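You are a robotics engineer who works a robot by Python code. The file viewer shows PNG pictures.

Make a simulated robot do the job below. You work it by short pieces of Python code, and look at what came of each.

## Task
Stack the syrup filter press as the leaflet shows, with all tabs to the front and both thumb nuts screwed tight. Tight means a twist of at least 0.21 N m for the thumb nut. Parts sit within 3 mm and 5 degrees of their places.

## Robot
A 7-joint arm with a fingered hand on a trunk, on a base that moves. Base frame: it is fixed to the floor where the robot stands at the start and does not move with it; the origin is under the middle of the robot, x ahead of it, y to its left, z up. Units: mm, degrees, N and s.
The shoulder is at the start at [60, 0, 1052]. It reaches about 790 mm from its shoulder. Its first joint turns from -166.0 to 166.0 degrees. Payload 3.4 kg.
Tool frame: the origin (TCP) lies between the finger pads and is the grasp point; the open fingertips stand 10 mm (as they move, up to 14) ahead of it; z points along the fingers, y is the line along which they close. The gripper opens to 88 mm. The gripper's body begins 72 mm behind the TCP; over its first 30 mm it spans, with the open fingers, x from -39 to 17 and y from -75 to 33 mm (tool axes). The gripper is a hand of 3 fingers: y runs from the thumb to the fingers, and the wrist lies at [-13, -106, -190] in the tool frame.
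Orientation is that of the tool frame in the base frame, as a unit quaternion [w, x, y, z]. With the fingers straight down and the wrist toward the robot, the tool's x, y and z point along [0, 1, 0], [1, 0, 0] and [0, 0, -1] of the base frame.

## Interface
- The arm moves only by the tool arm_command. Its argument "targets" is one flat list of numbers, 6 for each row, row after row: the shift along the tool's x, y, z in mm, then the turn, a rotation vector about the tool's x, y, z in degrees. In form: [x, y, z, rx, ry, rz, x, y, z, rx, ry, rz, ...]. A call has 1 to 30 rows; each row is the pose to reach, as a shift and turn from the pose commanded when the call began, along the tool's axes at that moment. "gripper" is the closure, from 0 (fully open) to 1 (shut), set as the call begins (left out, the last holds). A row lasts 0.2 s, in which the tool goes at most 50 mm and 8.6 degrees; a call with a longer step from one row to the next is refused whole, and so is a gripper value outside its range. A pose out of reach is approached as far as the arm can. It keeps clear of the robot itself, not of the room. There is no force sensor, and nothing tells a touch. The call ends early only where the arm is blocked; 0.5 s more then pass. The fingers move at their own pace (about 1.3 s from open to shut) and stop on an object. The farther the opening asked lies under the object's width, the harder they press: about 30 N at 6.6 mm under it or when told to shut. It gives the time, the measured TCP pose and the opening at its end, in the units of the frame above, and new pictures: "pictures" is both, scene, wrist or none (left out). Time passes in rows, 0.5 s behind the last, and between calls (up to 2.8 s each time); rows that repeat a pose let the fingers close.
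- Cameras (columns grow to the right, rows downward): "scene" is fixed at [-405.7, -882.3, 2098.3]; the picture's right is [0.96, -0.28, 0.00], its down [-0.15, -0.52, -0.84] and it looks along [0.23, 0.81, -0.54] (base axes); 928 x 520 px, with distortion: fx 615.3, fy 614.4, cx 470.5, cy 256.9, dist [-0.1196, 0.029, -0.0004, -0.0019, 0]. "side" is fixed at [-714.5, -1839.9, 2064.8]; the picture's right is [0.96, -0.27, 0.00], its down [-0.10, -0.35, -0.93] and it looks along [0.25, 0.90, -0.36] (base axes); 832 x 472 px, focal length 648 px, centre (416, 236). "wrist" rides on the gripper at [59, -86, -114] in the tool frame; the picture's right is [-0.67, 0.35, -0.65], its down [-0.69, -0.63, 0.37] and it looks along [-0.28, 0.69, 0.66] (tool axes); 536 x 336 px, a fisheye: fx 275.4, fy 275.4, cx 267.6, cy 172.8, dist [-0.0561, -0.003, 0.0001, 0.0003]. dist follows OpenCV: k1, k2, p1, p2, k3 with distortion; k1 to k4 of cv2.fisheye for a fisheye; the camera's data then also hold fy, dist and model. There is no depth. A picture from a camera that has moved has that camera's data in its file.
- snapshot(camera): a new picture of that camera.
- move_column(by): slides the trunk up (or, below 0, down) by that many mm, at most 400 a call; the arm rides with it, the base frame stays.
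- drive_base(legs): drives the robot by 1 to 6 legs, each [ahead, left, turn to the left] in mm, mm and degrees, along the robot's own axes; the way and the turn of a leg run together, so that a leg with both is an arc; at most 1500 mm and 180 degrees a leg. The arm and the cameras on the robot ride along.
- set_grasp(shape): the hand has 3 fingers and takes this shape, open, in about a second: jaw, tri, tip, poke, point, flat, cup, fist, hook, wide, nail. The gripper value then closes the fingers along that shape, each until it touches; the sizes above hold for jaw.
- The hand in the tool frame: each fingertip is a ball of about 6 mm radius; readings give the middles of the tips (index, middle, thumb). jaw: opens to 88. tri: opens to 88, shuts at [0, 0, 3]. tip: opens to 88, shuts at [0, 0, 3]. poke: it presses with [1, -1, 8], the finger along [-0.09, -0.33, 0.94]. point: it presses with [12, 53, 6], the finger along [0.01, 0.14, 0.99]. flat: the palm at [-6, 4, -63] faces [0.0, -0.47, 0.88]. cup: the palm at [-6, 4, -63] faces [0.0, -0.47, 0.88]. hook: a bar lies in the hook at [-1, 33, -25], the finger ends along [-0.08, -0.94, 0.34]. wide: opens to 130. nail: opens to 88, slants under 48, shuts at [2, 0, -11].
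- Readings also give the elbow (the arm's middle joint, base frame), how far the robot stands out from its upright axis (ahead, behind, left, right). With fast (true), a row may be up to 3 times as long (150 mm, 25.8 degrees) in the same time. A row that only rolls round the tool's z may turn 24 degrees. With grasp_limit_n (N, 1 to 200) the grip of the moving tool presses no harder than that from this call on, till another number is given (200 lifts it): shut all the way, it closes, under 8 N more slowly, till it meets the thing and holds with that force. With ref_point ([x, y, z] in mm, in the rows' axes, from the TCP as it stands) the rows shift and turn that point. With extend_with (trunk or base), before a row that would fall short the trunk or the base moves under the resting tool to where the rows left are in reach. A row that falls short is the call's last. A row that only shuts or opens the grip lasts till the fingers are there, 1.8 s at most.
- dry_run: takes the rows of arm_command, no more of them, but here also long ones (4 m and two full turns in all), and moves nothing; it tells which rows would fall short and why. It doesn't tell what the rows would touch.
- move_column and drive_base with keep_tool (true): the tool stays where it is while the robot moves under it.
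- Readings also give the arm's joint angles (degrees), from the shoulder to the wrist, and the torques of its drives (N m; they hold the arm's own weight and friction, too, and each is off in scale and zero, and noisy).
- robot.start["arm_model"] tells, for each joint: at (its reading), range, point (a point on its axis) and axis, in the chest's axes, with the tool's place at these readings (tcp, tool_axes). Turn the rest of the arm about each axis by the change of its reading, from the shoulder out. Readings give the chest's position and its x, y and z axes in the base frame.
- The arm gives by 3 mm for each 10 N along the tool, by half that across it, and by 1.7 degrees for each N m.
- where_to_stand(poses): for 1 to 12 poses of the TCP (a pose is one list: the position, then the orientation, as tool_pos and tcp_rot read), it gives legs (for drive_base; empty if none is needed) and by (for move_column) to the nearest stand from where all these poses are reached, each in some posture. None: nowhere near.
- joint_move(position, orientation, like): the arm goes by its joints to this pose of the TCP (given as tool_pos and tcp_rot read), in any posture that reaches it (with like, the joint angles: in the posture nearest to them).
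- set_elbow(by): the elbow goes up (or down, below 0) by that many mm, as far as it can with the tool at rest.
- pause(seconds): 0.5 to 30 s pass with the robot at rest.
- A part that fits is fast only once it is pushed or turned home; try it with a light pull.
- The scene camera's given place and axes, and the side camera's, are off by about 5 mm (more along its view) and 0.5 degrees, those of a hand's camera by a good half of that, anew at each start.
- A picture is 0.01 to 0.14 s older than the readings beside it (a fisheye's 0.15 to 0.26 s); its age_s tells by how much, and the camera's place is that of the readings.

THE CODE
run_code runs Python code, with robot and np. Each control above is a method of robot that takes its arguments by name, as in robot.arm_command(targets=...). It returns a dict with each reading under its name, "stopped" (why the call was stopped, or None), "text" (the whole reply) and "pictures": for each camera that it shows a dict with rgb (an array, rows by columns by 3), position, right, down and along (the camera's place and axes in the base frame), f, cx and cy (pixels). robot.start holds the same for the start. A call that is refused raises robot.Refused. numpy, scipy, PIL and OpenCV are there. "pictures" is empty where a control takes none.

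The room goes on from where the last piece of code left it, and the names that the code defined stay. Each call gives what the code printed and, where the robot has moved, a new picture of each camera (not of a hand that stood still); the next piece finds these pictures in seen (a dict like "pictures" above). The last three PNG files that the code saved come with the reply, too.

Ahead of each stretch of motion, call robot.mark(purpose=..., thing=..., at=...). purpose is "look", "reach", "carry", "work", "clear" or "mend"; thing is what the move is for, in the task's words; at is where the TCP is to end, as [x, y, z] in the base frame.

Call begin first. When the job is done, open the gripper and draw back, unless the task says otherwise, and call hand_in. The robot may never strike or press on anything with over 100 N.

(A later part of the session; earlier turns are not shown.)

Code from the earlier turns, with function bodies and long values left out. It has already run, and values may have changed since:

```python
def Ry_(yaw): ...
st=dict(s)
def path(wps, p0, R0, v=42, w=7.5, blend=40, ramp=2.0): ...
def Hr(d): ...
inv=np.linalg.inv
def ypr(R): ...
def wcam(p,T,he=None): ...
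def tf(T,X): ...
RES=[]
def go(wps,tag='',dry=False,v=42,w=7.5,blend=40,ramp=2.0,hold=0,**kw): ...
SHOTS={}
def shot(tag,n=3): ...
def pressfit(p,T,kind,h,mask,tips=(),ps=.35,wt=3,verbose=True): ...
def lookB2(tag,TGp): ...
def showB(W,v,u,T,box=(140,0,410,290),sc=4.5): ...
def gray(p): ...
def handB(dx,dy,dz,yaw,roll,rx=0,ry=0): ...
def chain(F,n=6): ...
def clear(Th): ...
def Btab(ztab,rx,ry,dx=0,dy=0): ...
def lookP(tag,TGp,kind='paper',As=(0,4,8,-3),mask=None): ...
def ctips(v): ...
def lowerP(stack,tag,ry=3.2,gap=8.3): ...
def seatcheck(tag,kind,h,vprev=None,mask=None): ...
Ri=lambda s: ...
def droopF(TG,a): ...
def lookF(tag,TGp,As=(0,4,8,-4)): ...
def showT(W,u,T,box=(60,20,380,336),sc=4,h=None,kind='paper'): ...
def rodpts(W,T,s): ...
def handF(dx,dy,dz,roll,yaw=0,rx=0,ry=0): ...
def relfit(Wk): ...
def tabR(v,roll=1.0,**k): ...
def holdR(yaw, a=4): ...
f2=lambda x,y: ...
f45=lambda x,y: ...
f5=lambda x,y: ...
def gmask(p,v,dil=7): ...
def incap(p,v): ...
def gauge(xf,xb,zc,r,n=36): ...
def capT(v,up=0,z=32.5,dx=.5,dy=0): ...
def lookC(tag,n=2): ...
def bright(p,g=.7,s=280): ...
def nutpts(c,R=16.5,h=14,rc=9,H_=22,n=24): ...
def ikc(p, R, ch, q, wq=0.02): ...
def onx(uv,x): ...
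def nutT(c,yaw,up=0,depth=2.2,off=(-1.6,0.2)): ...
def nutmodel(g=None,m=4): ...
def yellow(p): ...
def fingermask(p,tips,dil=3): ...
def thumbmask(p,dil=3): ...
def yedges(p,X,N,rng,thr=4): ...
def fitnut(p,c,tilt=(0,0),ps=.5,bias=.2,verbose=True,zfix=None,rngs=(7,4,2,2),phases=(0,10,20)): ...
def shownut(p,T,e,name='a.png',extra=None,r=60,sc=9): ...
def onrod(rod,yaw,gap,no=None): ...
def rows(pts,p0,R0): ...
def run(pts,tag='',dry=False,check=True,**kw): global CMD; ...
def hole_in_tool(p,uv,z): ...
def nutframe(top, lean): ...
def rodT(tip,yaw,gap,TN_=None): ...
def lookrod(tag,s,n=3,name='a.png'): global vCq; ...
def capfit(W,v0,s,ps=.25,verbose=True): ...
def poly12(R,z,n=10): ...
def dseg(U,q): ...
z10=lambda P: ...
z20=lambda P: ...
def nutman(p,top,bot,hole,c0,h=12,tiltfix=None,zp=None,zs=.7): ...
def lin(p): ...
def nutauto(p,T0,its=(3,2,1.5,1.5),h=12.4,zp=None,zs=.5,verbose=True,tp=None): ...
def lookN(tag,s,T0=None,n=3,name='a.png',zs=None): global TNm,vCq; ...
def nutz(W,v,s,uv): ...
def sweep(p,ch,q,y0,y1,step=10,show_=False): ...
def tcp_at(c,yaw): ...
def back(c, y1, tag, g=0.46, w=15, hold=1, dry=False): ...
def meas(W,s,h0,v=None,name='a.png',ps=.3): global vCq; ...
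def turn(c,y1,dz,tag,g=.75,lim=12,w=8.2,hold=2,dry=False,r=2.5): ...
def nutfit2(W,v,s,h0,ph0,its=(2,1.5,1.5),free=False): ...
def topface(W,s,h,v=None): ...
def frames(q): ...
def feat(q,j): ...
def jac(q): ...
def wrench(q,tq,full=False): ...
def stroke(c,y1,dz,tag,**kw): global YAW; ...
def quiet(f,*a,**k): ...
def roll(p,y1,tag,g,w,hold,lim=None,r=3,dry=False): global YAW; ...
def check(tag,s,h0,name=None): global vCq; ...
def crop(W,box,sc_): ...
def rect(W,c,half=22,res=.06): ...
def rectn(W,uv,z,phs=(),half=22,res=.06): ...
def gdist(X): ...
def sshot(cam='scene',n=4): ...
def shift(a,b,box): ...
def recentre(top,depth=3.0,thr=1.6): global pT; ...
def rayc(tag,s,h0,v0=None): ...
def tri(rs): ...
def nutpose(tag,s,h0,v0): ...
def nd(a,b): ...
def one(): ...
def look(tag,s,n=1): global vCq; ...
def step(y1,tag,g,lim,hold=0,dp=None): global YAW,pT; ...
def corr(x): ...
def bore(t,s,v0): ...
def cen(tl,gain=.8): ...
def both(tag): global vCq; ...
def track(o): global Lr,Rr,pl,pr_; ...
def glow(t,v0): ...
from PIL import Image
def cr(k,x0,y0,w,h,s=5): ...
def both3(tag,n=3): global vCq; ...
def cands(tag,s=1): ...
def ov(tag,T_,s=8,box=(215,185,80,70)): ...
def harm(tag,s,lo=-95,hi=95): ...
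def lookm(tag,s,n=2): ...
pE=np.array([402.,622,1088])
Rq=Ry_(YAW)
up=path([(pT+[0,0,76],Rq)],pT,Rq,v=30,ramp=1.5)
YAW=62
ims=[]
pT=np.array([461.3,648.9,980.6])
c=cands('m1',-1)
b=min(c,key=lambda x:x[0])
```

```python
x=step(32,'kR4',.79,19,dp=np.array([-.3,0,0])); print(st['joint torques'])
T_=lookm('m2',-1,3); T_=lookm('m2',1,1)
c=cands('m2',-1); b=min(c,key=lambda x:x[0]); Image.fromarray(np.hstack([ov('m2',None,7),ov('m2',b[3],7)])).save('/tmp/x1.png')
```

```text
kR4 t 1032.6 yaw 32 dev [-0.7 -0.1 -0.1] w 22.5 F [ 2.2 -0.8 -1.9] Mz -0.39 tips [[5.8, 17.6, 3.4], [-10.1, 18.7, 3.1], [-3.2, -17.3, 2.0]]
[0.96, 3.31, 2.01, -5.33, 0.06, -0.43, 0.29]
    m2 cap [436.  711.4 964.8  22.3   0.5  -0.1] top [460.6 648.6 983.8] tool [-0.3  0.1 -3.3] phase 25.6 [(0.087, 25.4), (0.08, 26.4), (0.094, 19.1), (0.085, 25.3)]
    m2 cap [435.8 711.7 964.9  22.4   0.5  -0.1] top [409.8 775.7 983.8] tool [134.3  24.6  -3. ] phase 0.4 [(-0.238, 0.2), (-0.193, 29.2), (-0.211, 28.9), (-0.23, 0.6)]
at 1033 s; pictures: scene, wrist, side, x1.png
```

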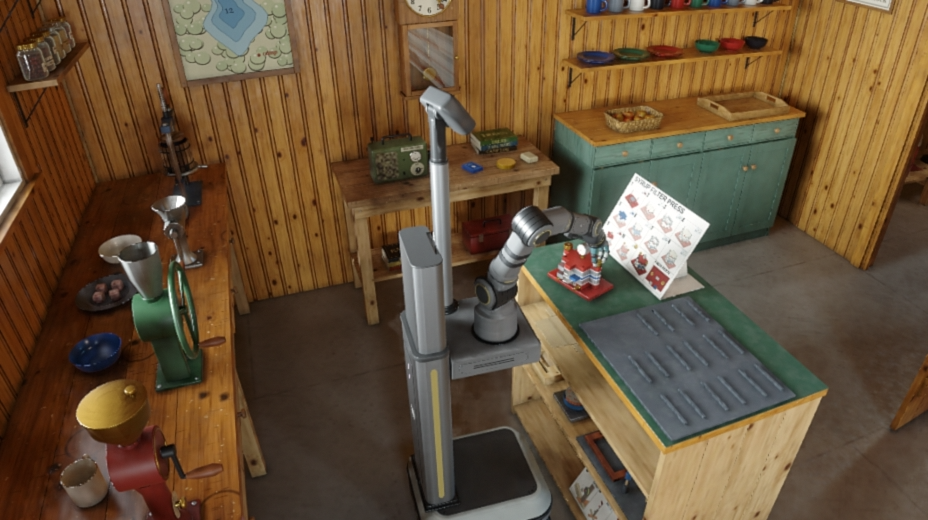

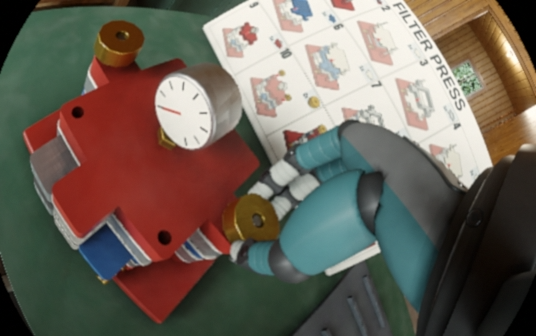

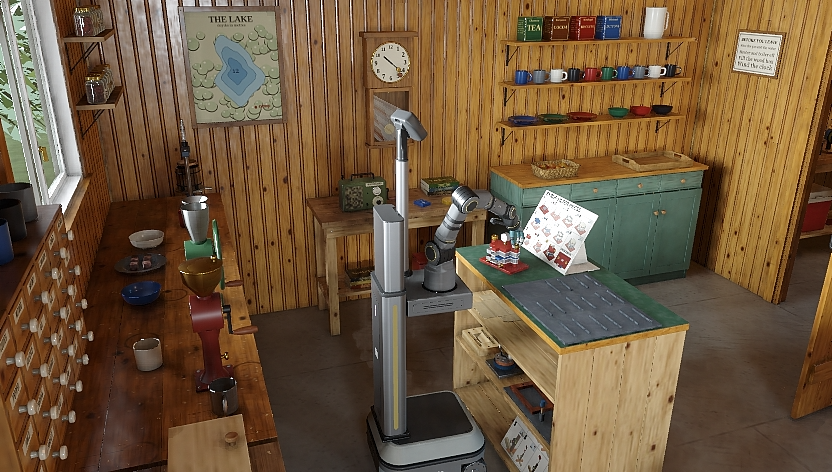

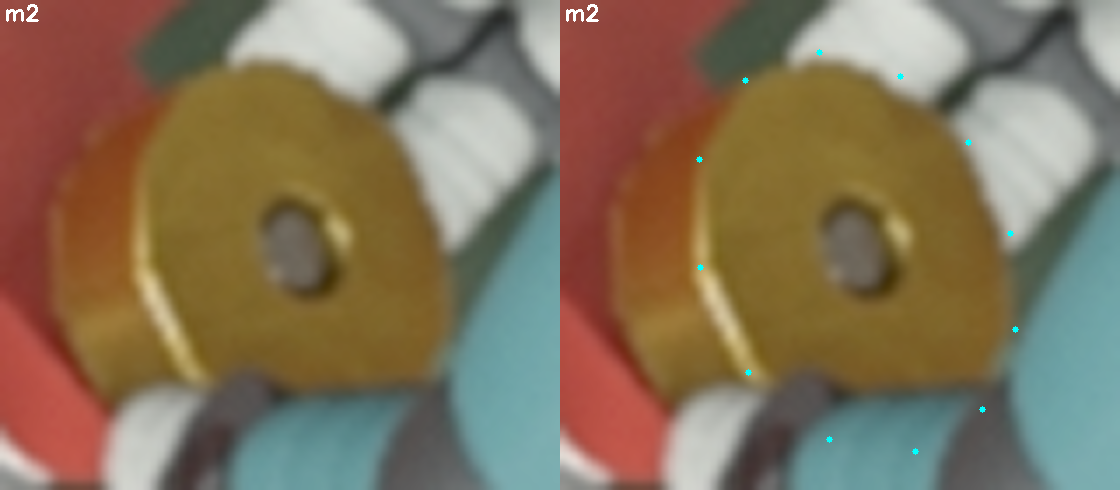

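```python
robot.mark(purpose="mend", thing="thumb nut", at=[float(x) for x in pT])
def ph_(tag,s,n=2):
    W=shot(tag,n); M=Hr(st); W2=wcam(dict(W),M); W2['T']=M; SHOTS[tag]=W2
    c=cands(tag,s); b=min(c,key=lambda x:x[0]); print('   ',tag,[(float(x[0]),float(x[1])) for x in c],'tool',tf(inv(M),b[3][:3,3])[0].round(1)); return b
x=step(50,'kR5',.79,19,dp=np.array([.3,0,0])); print(st['joint torques'])
b=ph_('m3',-1,3); b2=ph_('m3',1,1)
Image.fromarray(np.hstack([ov('m3',None,7),ov('m3',b[3],7)])).save('/tmp/x1.png')
```

```text
kR5 t 1034.4 yaw 50 dev [ 1.4 -2.5  0.2] w 22.2 F [-4.2  2.6  1.2] Mz 0.05 tips [[3.7, 18.6, 2.6], [-9.6, 14.7, 1.9], [6.4, -17.2, 1.9]]
[-1.45, 4.07, 6.79, -2.4, 0.99, -0.18, 0.15]
    m3 [(0.192, 20.3), (0.118, 24.2), (0.134, 21.9), (0.082, 23.0)] tool [ 2.6 -0.5 -4. ]
    m3 [(-0.14, 3.2), (-0.128, 3.0), (-0.092, 13.2), (-0.141, 2.9)] tool [122.6  63.4  -4.4]
at 1035 s; pictures: scene, wrist, side, x1.png
```

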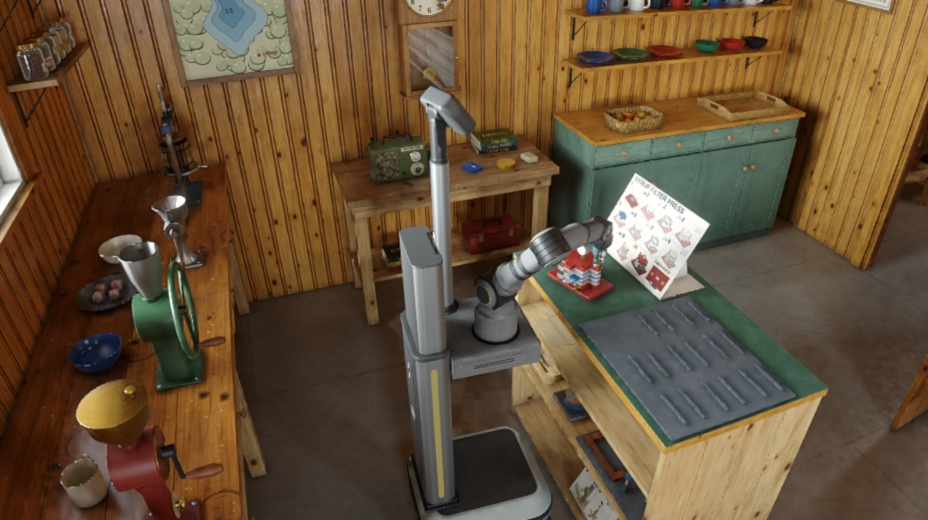

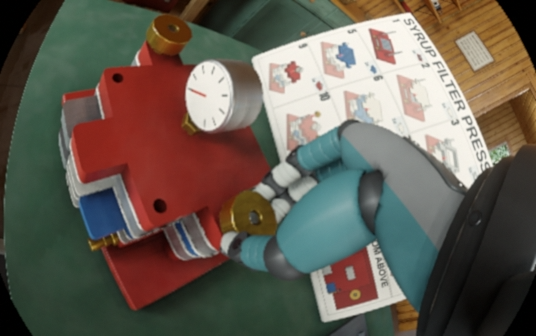

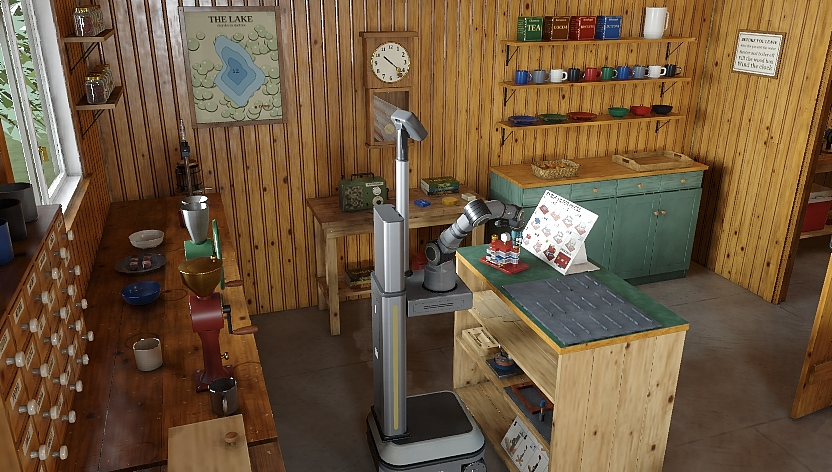

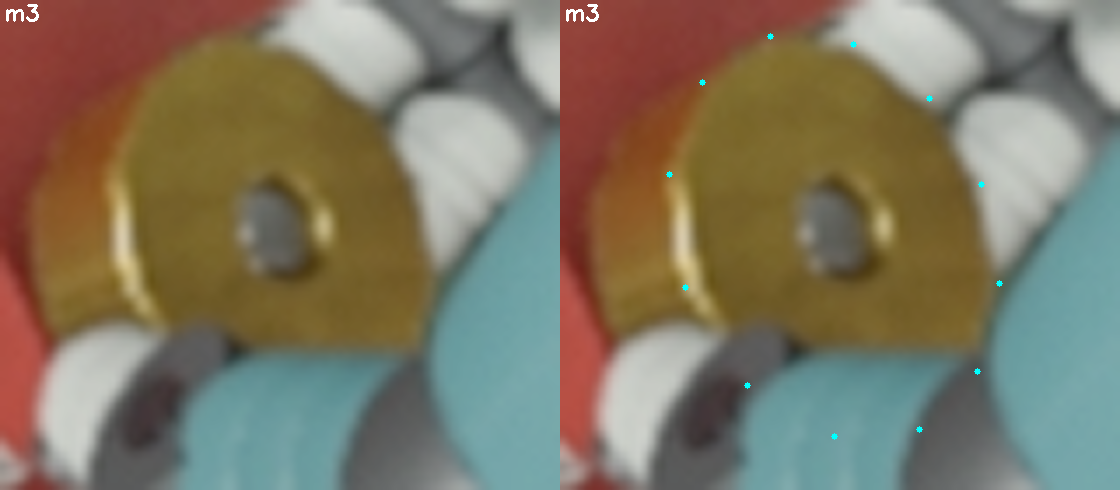

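```python
x=step(56,'kR6',.79,19,dp=np.array([.5,-.6,0])); print(st['joint torques'])
b=ph_('m4',-1,3); b2=ph_('m4',1,1)
Image.fromarray(np.hstack([ov('m4',None,7),ov('m4',b[3],7)])).save('/tmp/x1.png')
```

```text
kR6 t 1036.0 yaw 56 dev [ 1.1 -1.5  0.2] w 22.0 F [-1.6  2.2 -0.4] Mz 0.23 tips [[3.7, 18.6, 2.6], [-10.9, 14.9, 2.1], [4.6, -17.0, 2.2]]
[-1.2, 4.55, 6.5, -2.76, 0.64, -0.31, -0.06]
    m4 [(0.083, 25.9), (0.127, 23.0), (0.047, 25.9), (0.083, 25.9)] tool [ 2.5 -0.3 -3.8]
    m4 [(-0.183, 29.6), (-0.166, 4.1), (-0.144, 4.8), (-0.182, 29.9)] tool [116.3  74.3  -4.5]
at 1037 s; pictures: scene, wrist, side, x1.png
```

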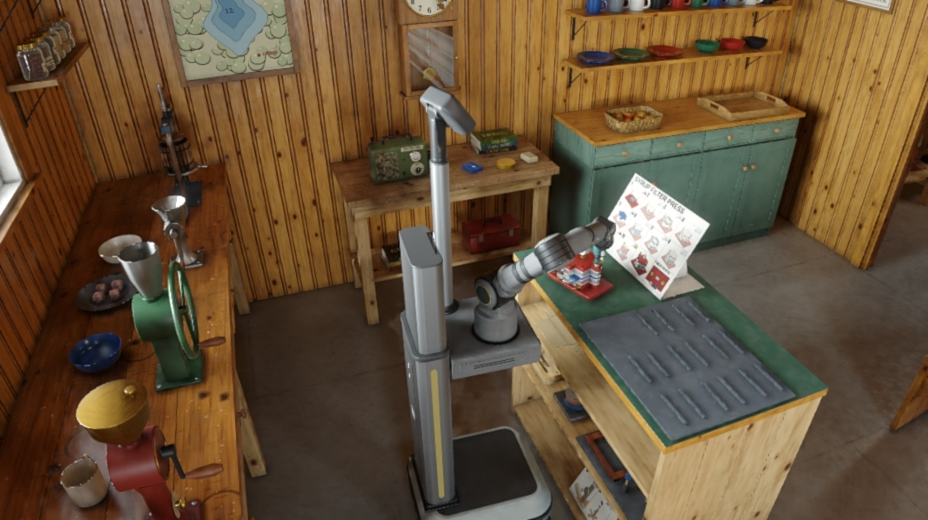

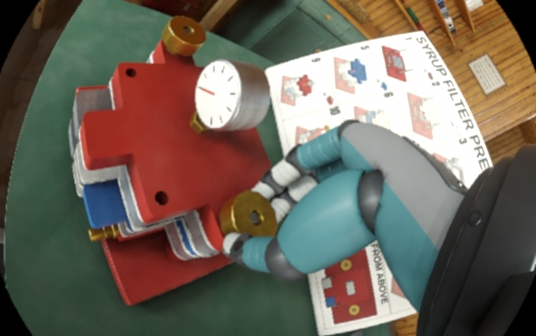

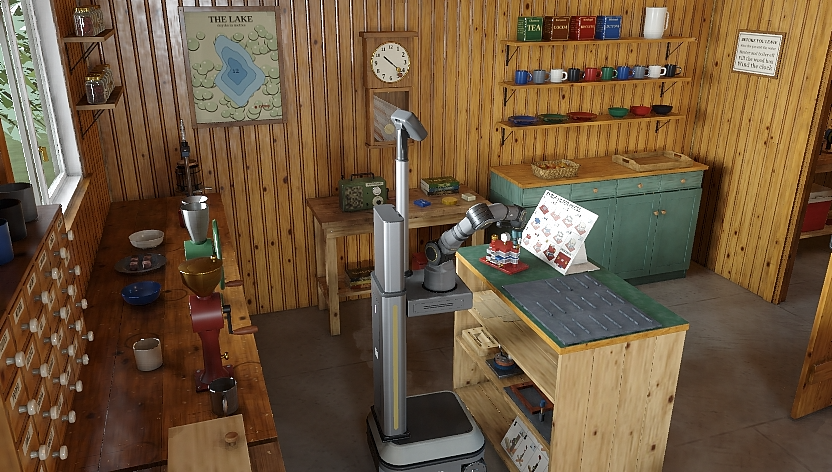

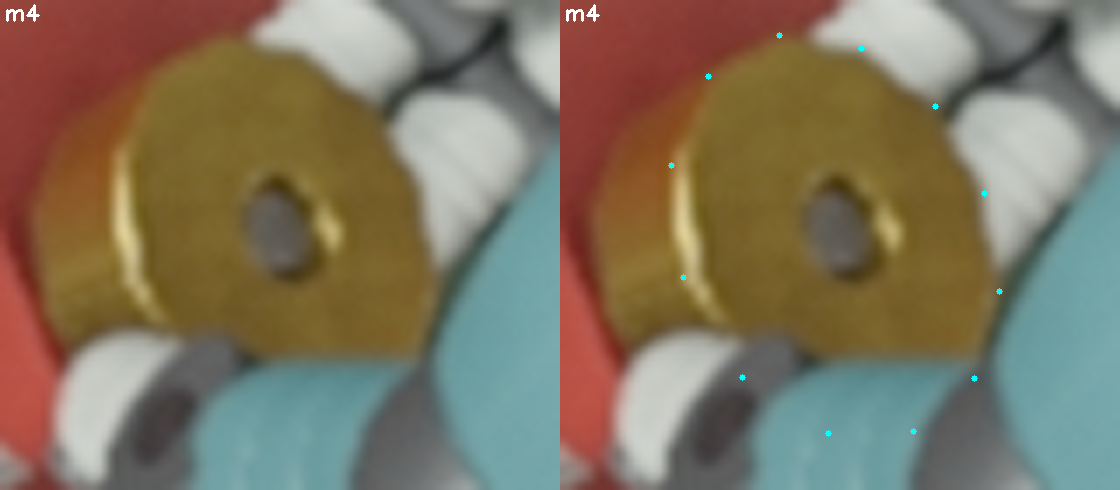

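```python
x=step(63,'kR7',.79,19); print(st['joint torques'])
b=ph_('m5',-1,3); b2=ph_('m5',1,1)
Image.fromarray(np.hstack([ov('m5',None,7),ov('m5',b[3],7)])).save('/tmp/x1.png')
```

```text
kR7 t 1037.5 yaw 63 dev [ 1.4 -1.5  0.1] w 22.3 F [-2.5  2.5  0.9] Mz 0.37 tips [[3.7, 18.6, 2.6], [-9.6, 14.6, 1.8], [2.5, -16.9, 1.9]]
[-1.7, 5.11, 7.47, -2.53, 0.84, -0.17, -0.14]
    m5 [(0.012, 29.5), (0.013, 29.5), (0.012, 29.6), (0.011, 29.5)] tool [ 2.5  0.3 -3.6]
    m5 [(-0.147, 0.9), (-0.145, 0.2), (-0.159, 0.3), (-0.147, 1.0)] tool [108.1  85.7  -4.7]
at 1038 s; pictures: scene, wrist, side, x1.png
```

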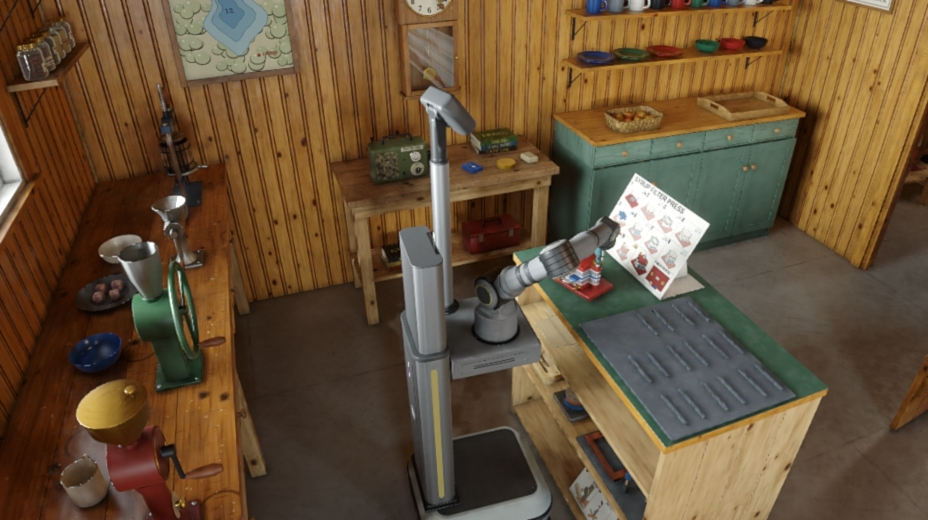

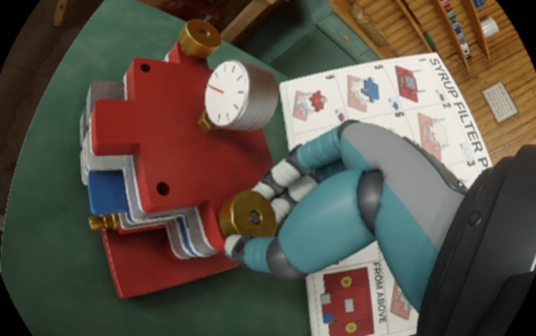

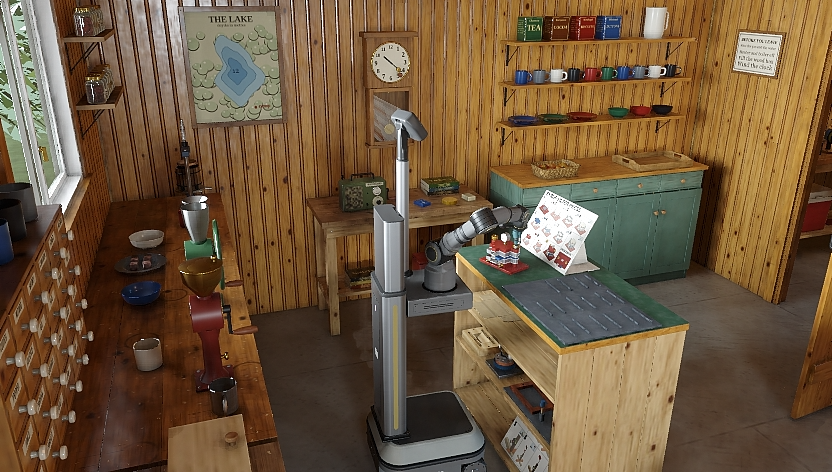

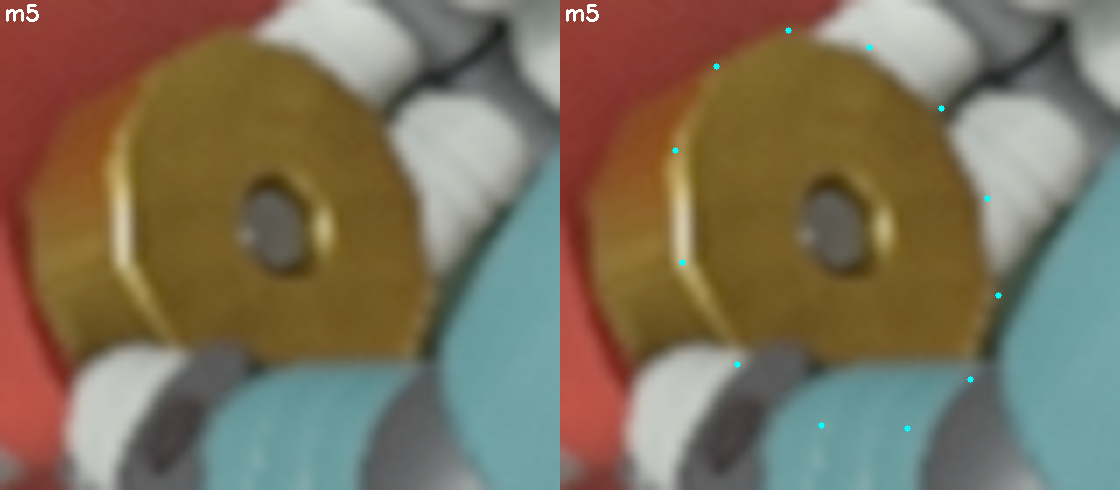

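```python
x=step(68,'kR8',.79,19); print(st['joint torques'])
b=ph_('m6',-1,3); b2=ph_('m6',1,1)
Image.fromarray(np.hstack([ov('m6',None,7),ov('m6',b[3],7)])).save('/tmp/x1.png')
```

```text
kR8 t 1038.3 yaw 68 dev [ 1.3 -1.4  0. ] w 22.6 F [-5.1  1.   0.6] Mz 0.39 tips [[4.1, 18.7, 3.0], [-8.8, 15.2, 2.4], [0.0, -17.4, 1.8]]
[-1.12, 5.28, 7.39, -0.78, 1.09, 0.38, -0.14]
    m6 [(-0.002, 4.1), (-0.028, 6.3), (-0.005, 4.2), (0.064, 3.1)] tool [ 2.6  0.2 -4. ]
    m6 [(-0.199, 29.5), (-0.179, 0.0), (-0.161, 0.0), (-0.198, 29.5)] tool [99.1 95.7 -4.8]
at 1038 s; pictures: scene, wrist, side, x1.png
```

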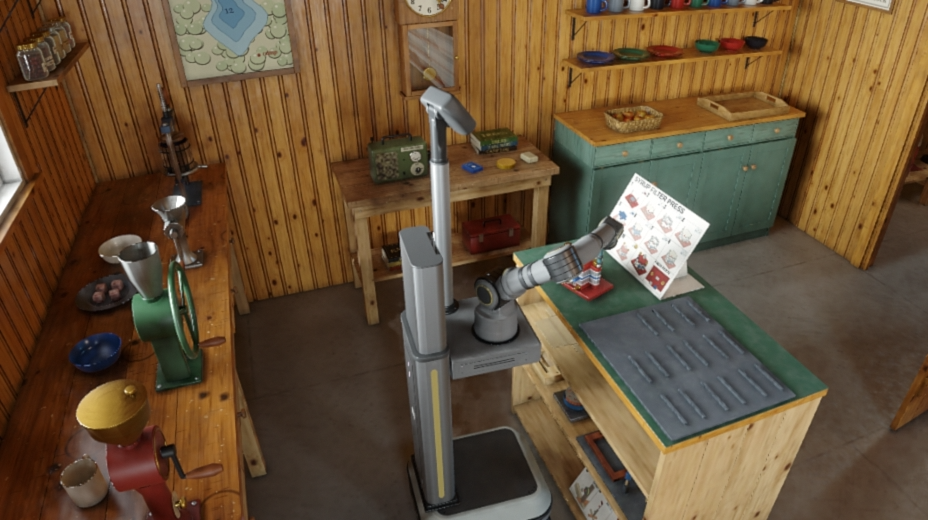

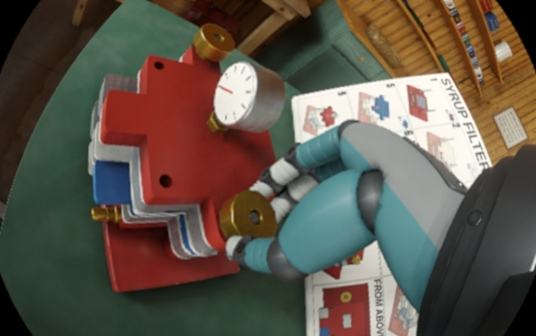

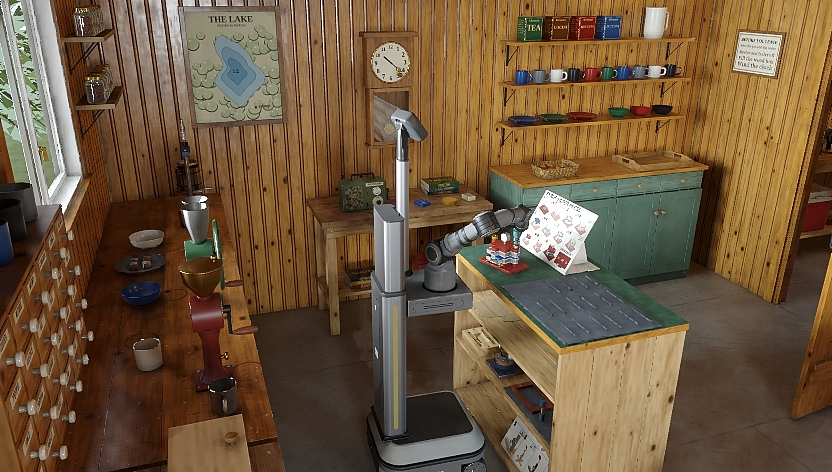

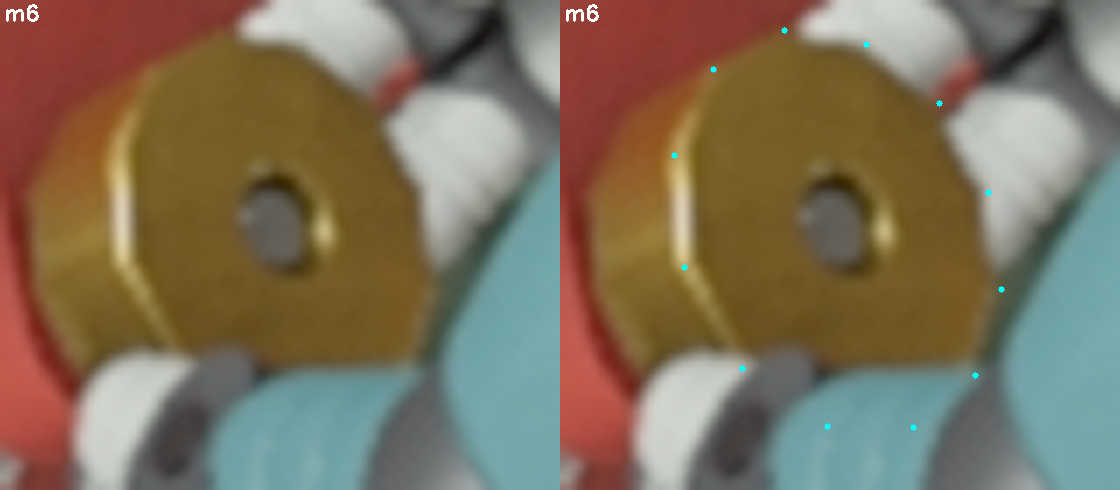

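```python
robot.mark(purpose="clear", thing="thumb nut", at=[float(x) for x in pE])
p_=pT.copy(); pT=np.array([461.4,648.5,980.7])
quiet(run,[((p_+pT)/2,Ry_(64)),(pT,Ry_(61))],'easeR4'); YAW=61
x,sd,_=wrench(np.array(st['joint angles']),st['joint torques']); print(st['clock'],RES[-1][1].round(1),x.round(2),st['fingertips'])
quiet(run,[(pT,Ry_(YAW))]*3,'relR8',gripper=.5); print(st['clock'])
b=ph_('m7',-1,2); b2=ph_('m7',1,1)
r=robot.pause(seconds=4); print(r['clock'])
b=ph_('m8',-1,2); b2=ph_('m8',1,1)
Image.fromarray(np.hstack([SHOTS['m8']['rgb'],nd(SHOTS['m7'],SHOTS['m8'])])).resize((1608,504)).save('/tmp/z.png')
```

```text
1039.3 [ 0.6 -0.3  0.   0.3 -0.3 -0.4] [-1.14  1.13 -1.29  0.01  0.03  0.28] [[5.5, 17.7, 2.7], [-8.8, 15.2, 2.4], [-4.1, -17.3, 2.1]]
1041.1
    m7 [(0.04, 25.4), (-0.002, 11.2), (-0.008, 16.4), (0.081, 20.4)] tool [ 0.4 -0.  -4.5]
    m7 [(-0.146, 0.8), (-0.156, 1.0), (-0.156, 1.1), (-0.148, 0.6)] tool [106.4  84.5  -5.3]
1045.1
    m8 [(0.008, 12.1), (-0.021, 12.8), (0.009, 15.7), (0.062, 17.8)] tool [ 0.3  0.  -4.3]
    m8 [(-0.177, 1.2), (-0.18, 1.8), (-0.171, 1.2), (-0.19, 29.7)] tool [106.2  84.3  -5.4]
at 1045 s; pictures: scene, wrist, side, z.png
```

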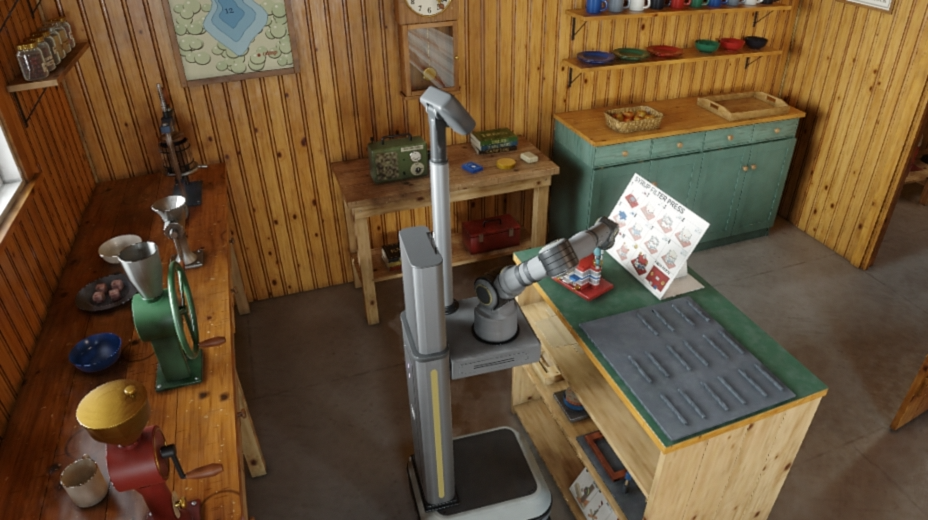

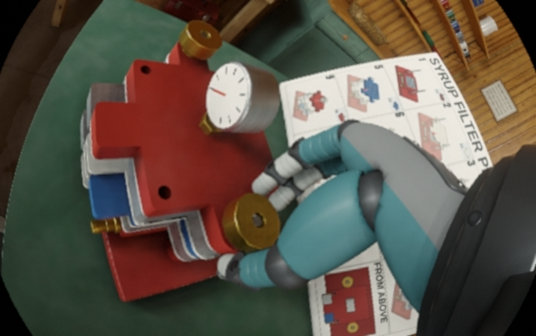

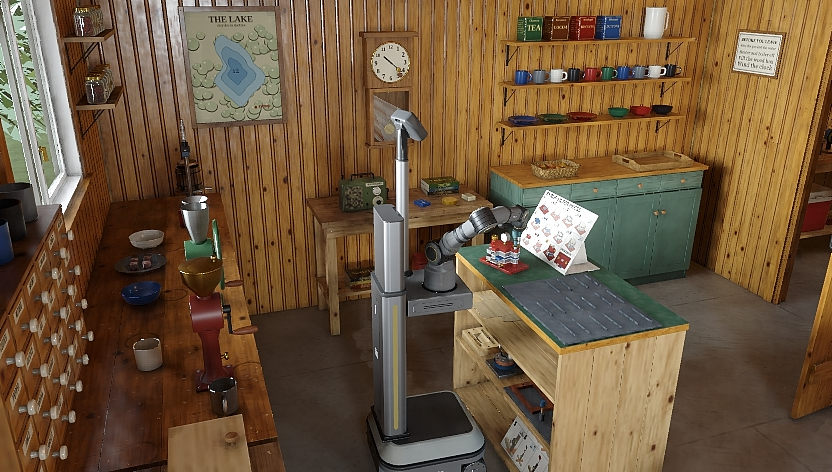

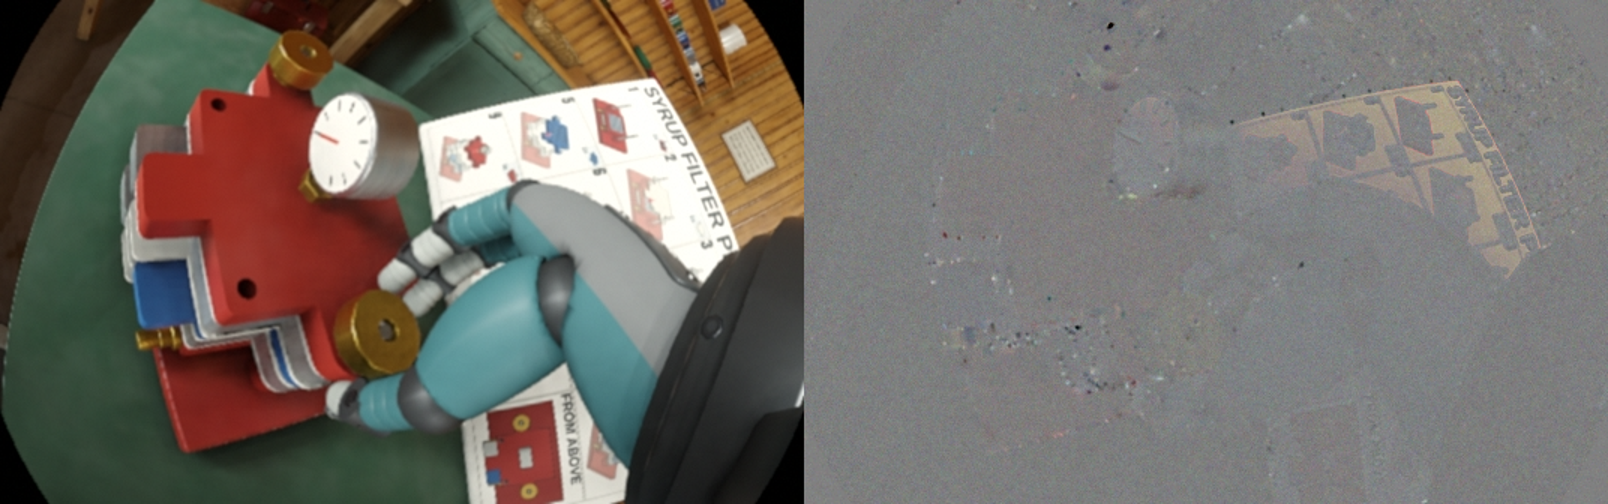

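```python
b=ph_('m9',-1,10)
ims=[]
for k in('g4','m9','m0'):
    c=cands(k,-1); b=min(c,key=lambda x:x[0]); ims.append(np.vstack([ov(k,None,7),ov(k,b[3],7)])); print(k,[(float(x[0]),float(x[1])) for x in c],ypr(SHOTS[k]['T'][:3,:3]))
Image.fromarray(np.hstack(ims)).save('/tmp/x1.png')
```

```text
m9 [(0.063, 23.1), (0.003, 12.1), (0.009, 15.2), (-0.002, 16.1)] tool [ 0.4  0.1 -4.5]
g4 [(0.056, 5.0), (0.057, 4.9), (0.045, 8.0), (0.099, 17.1)] [61.51  0.05 -0.25]
m9 [(0.063, 23.1), (0.003, 12.1), (0.009, 15.2), (-0.002, 16.1)] [61.04 -0.17 -0.19]
m0 [(0.071, 22.8), (-0.009, 15.1), (-0.007, 15.2), (-0.018, 15.3)] [61.51  0.14  0.08]
at 1045 s; pictures: x1.png
```

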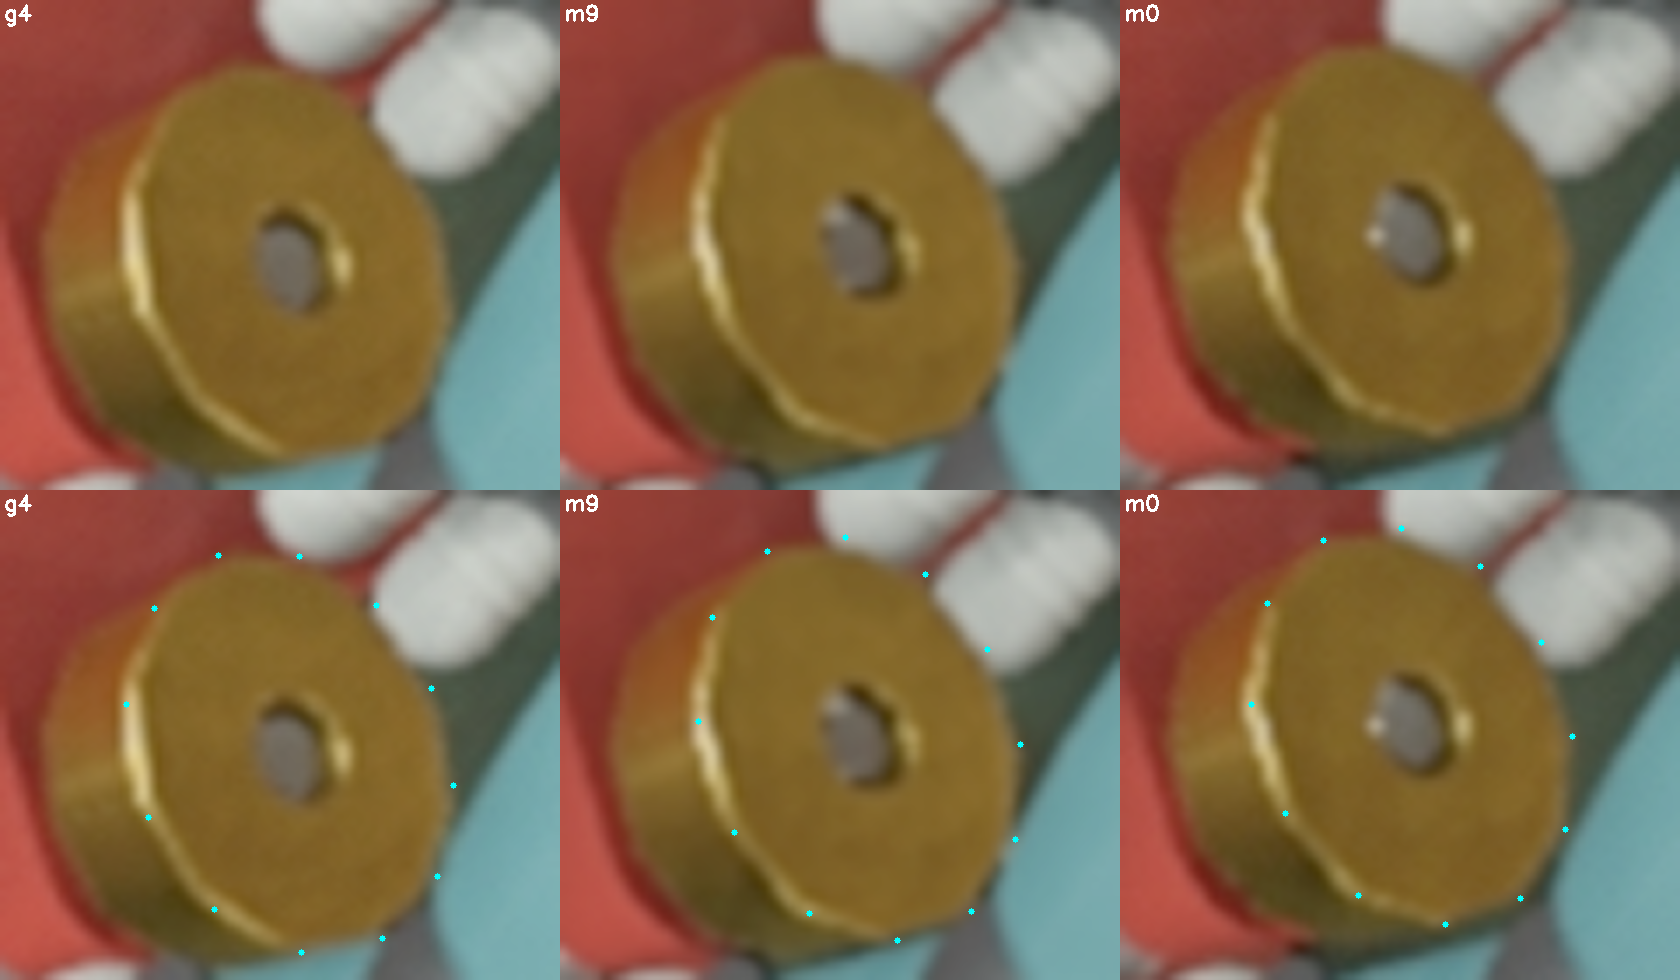

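```python
pT=np.array([461.3,648.8,980.6])
robot.mark(purpose="work", thing="thumb nut", at=[float(x) for x in pT])
x=step(40,'kR9',.79,19,hold=4); print(st['joint torques'])
b=ph_('n0',-1,4); b2=ph_('n0',1,1)
ims=[]
for k in('m1','n0','g6'):
    c=cands(k,-1); b=min(c,key=lambda x:x[0]); ims.append(np.vstack([ov(k,None,7),ov(k,b[3],7)])); print(k,[(float(x[0]),float(x[1])) for x in c],ypr(SHOTS[k]['T'][:3,:3]))
Image.fromarray(np.hstack(ims)).save('/tmp/x1.png')
```

```text
kR9 t 1047.6 yaw 40 dev [-0.2  1.9 -1.3] w 21.5 F [ 3.1 -0.3  1.9] Mz -0.32 tips [[6.2, 14.9, 3.2], [-9.6, 17.0, 1.3], [-6.7, -18.4, 1.9]]
[0.61, 4.35, 3.84, -6.93, -0.08, -0.99, 0.25]
    n0 [(0.021, 12.1), (0.016, 11.7), (0.031, 12.5), (0.041, 23.3)] tool [-1.7 -1.  -4.8]
    n0 [(-0.275, 28.6), (-0.274, 28.6), (-0.279, 29.0), (-0.275, 28.6)] tool [127.9  42.7  -4.6]
m1 [(0.138, 11.1), (0.135, 12.3), (0.136, 12.3), (0.126, 12.2)] [41.07 -0.06  0.15]
n0 [(0.001, 11.2), (0.001, 12.4), (0.001, 12.4), (0.053, 16.3)] [40.2  -0.1  -0.21]
g6 [(0.029, 27.1), (0.07, 27.0), (0.143, 19.0), (0.029, 27.1)] [40.1   0.05  0.1 ]
at 1048 s; pictures: scene, wrist, side, x1.png
```

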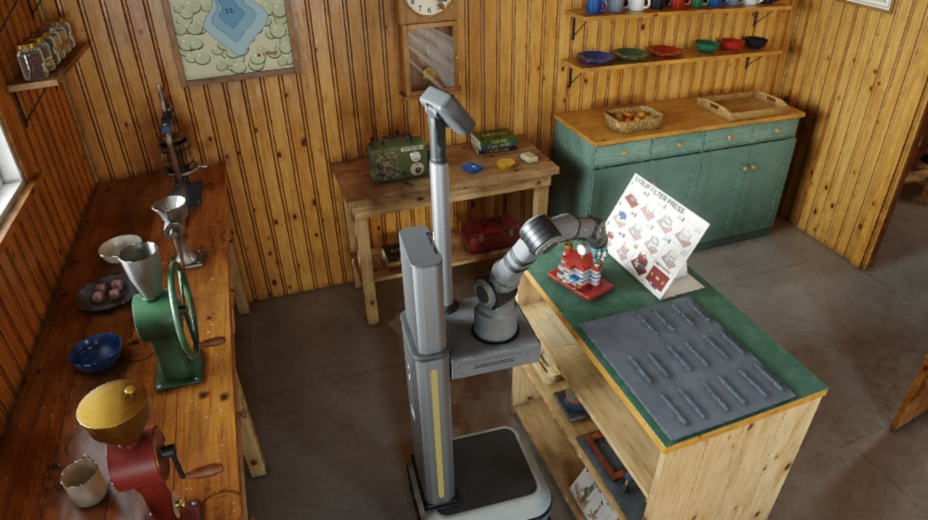

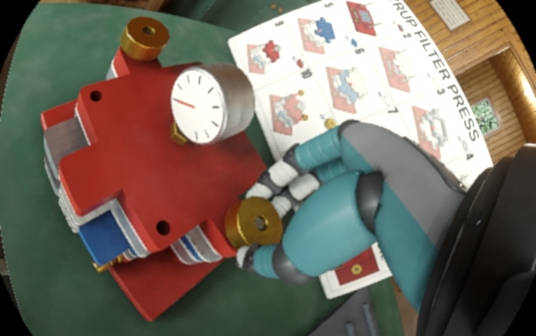

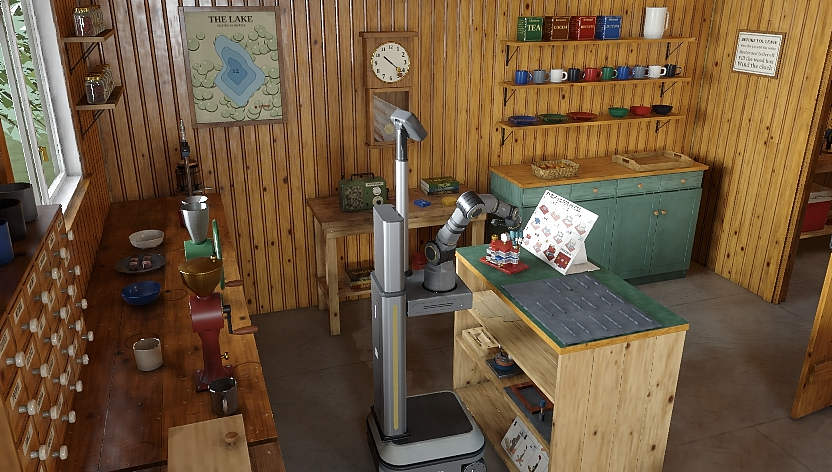

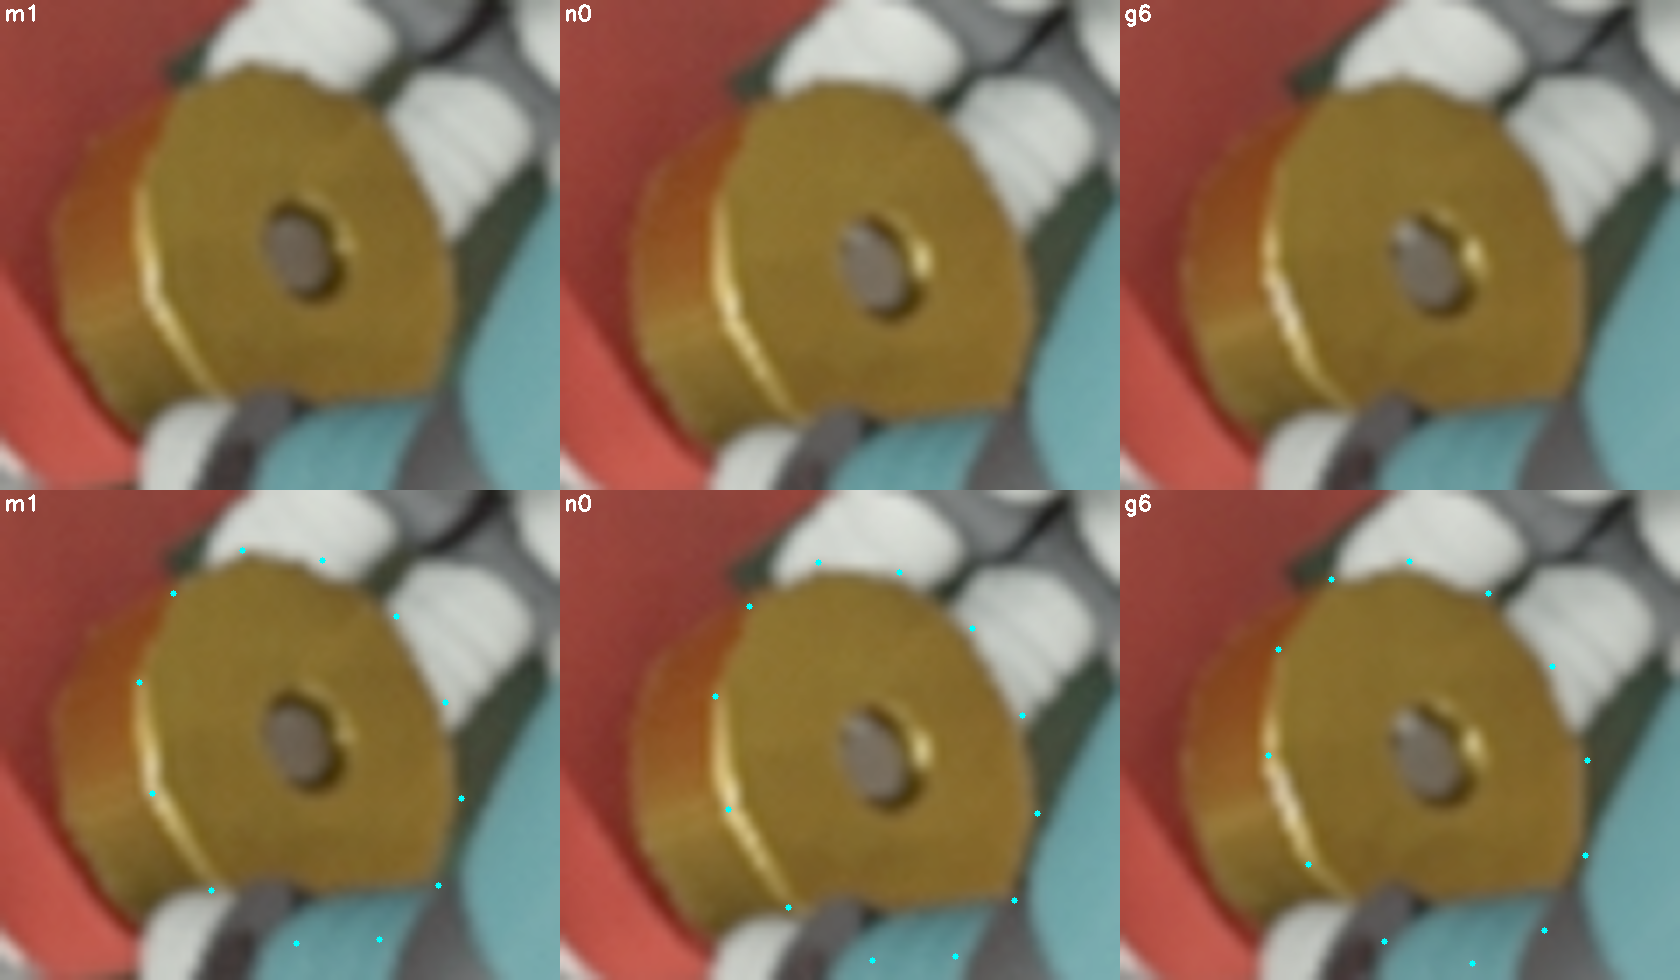

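```python
x=step(37.5,'kR10',.79,19); print(st['joint torques'])
b=ph_('n1',-1,4); b2=ph_('n1',1,1)
ims=[]
for k in('n0','n1'):
    c=cands(k,-1); b=min(c,key=lambda x:x[0]); ims.append(np.vstack([ov(k,None,7),ov(k,b[3],7)]))
Image.fromarray(np.hstack(ims)).save('/tmp/x1.png')
```

```text
kR10 t 1048.4 yaw 37.5 dev [-1.   0.7 -0.1] w 22.1 F [ 0.8 -1.1  3.4] Mz -0.36 tips [[6.8, 16.8, 3.2], [-9.9, 17.6, 1.8], [-4.4, -18.3, 2.1]]
[0.72, 4.12, 3.56, -6.76, 0.13, -0.71, 0.3]
    n1 [(0.096, 8.8), (0.065, 6.2), (0.073, 8.1), (0.198, 20.0)] tool [-0.4 -0.8 -4.5]
    n1 [(-0.277, 29.8), (-0.276, 29.8), (-0.279, 29.7), (-0.275, 29.8)] tool [131.2  37.4  -4.1]
at 1048 s; pictures: scene, wrist, side, x1.png
```

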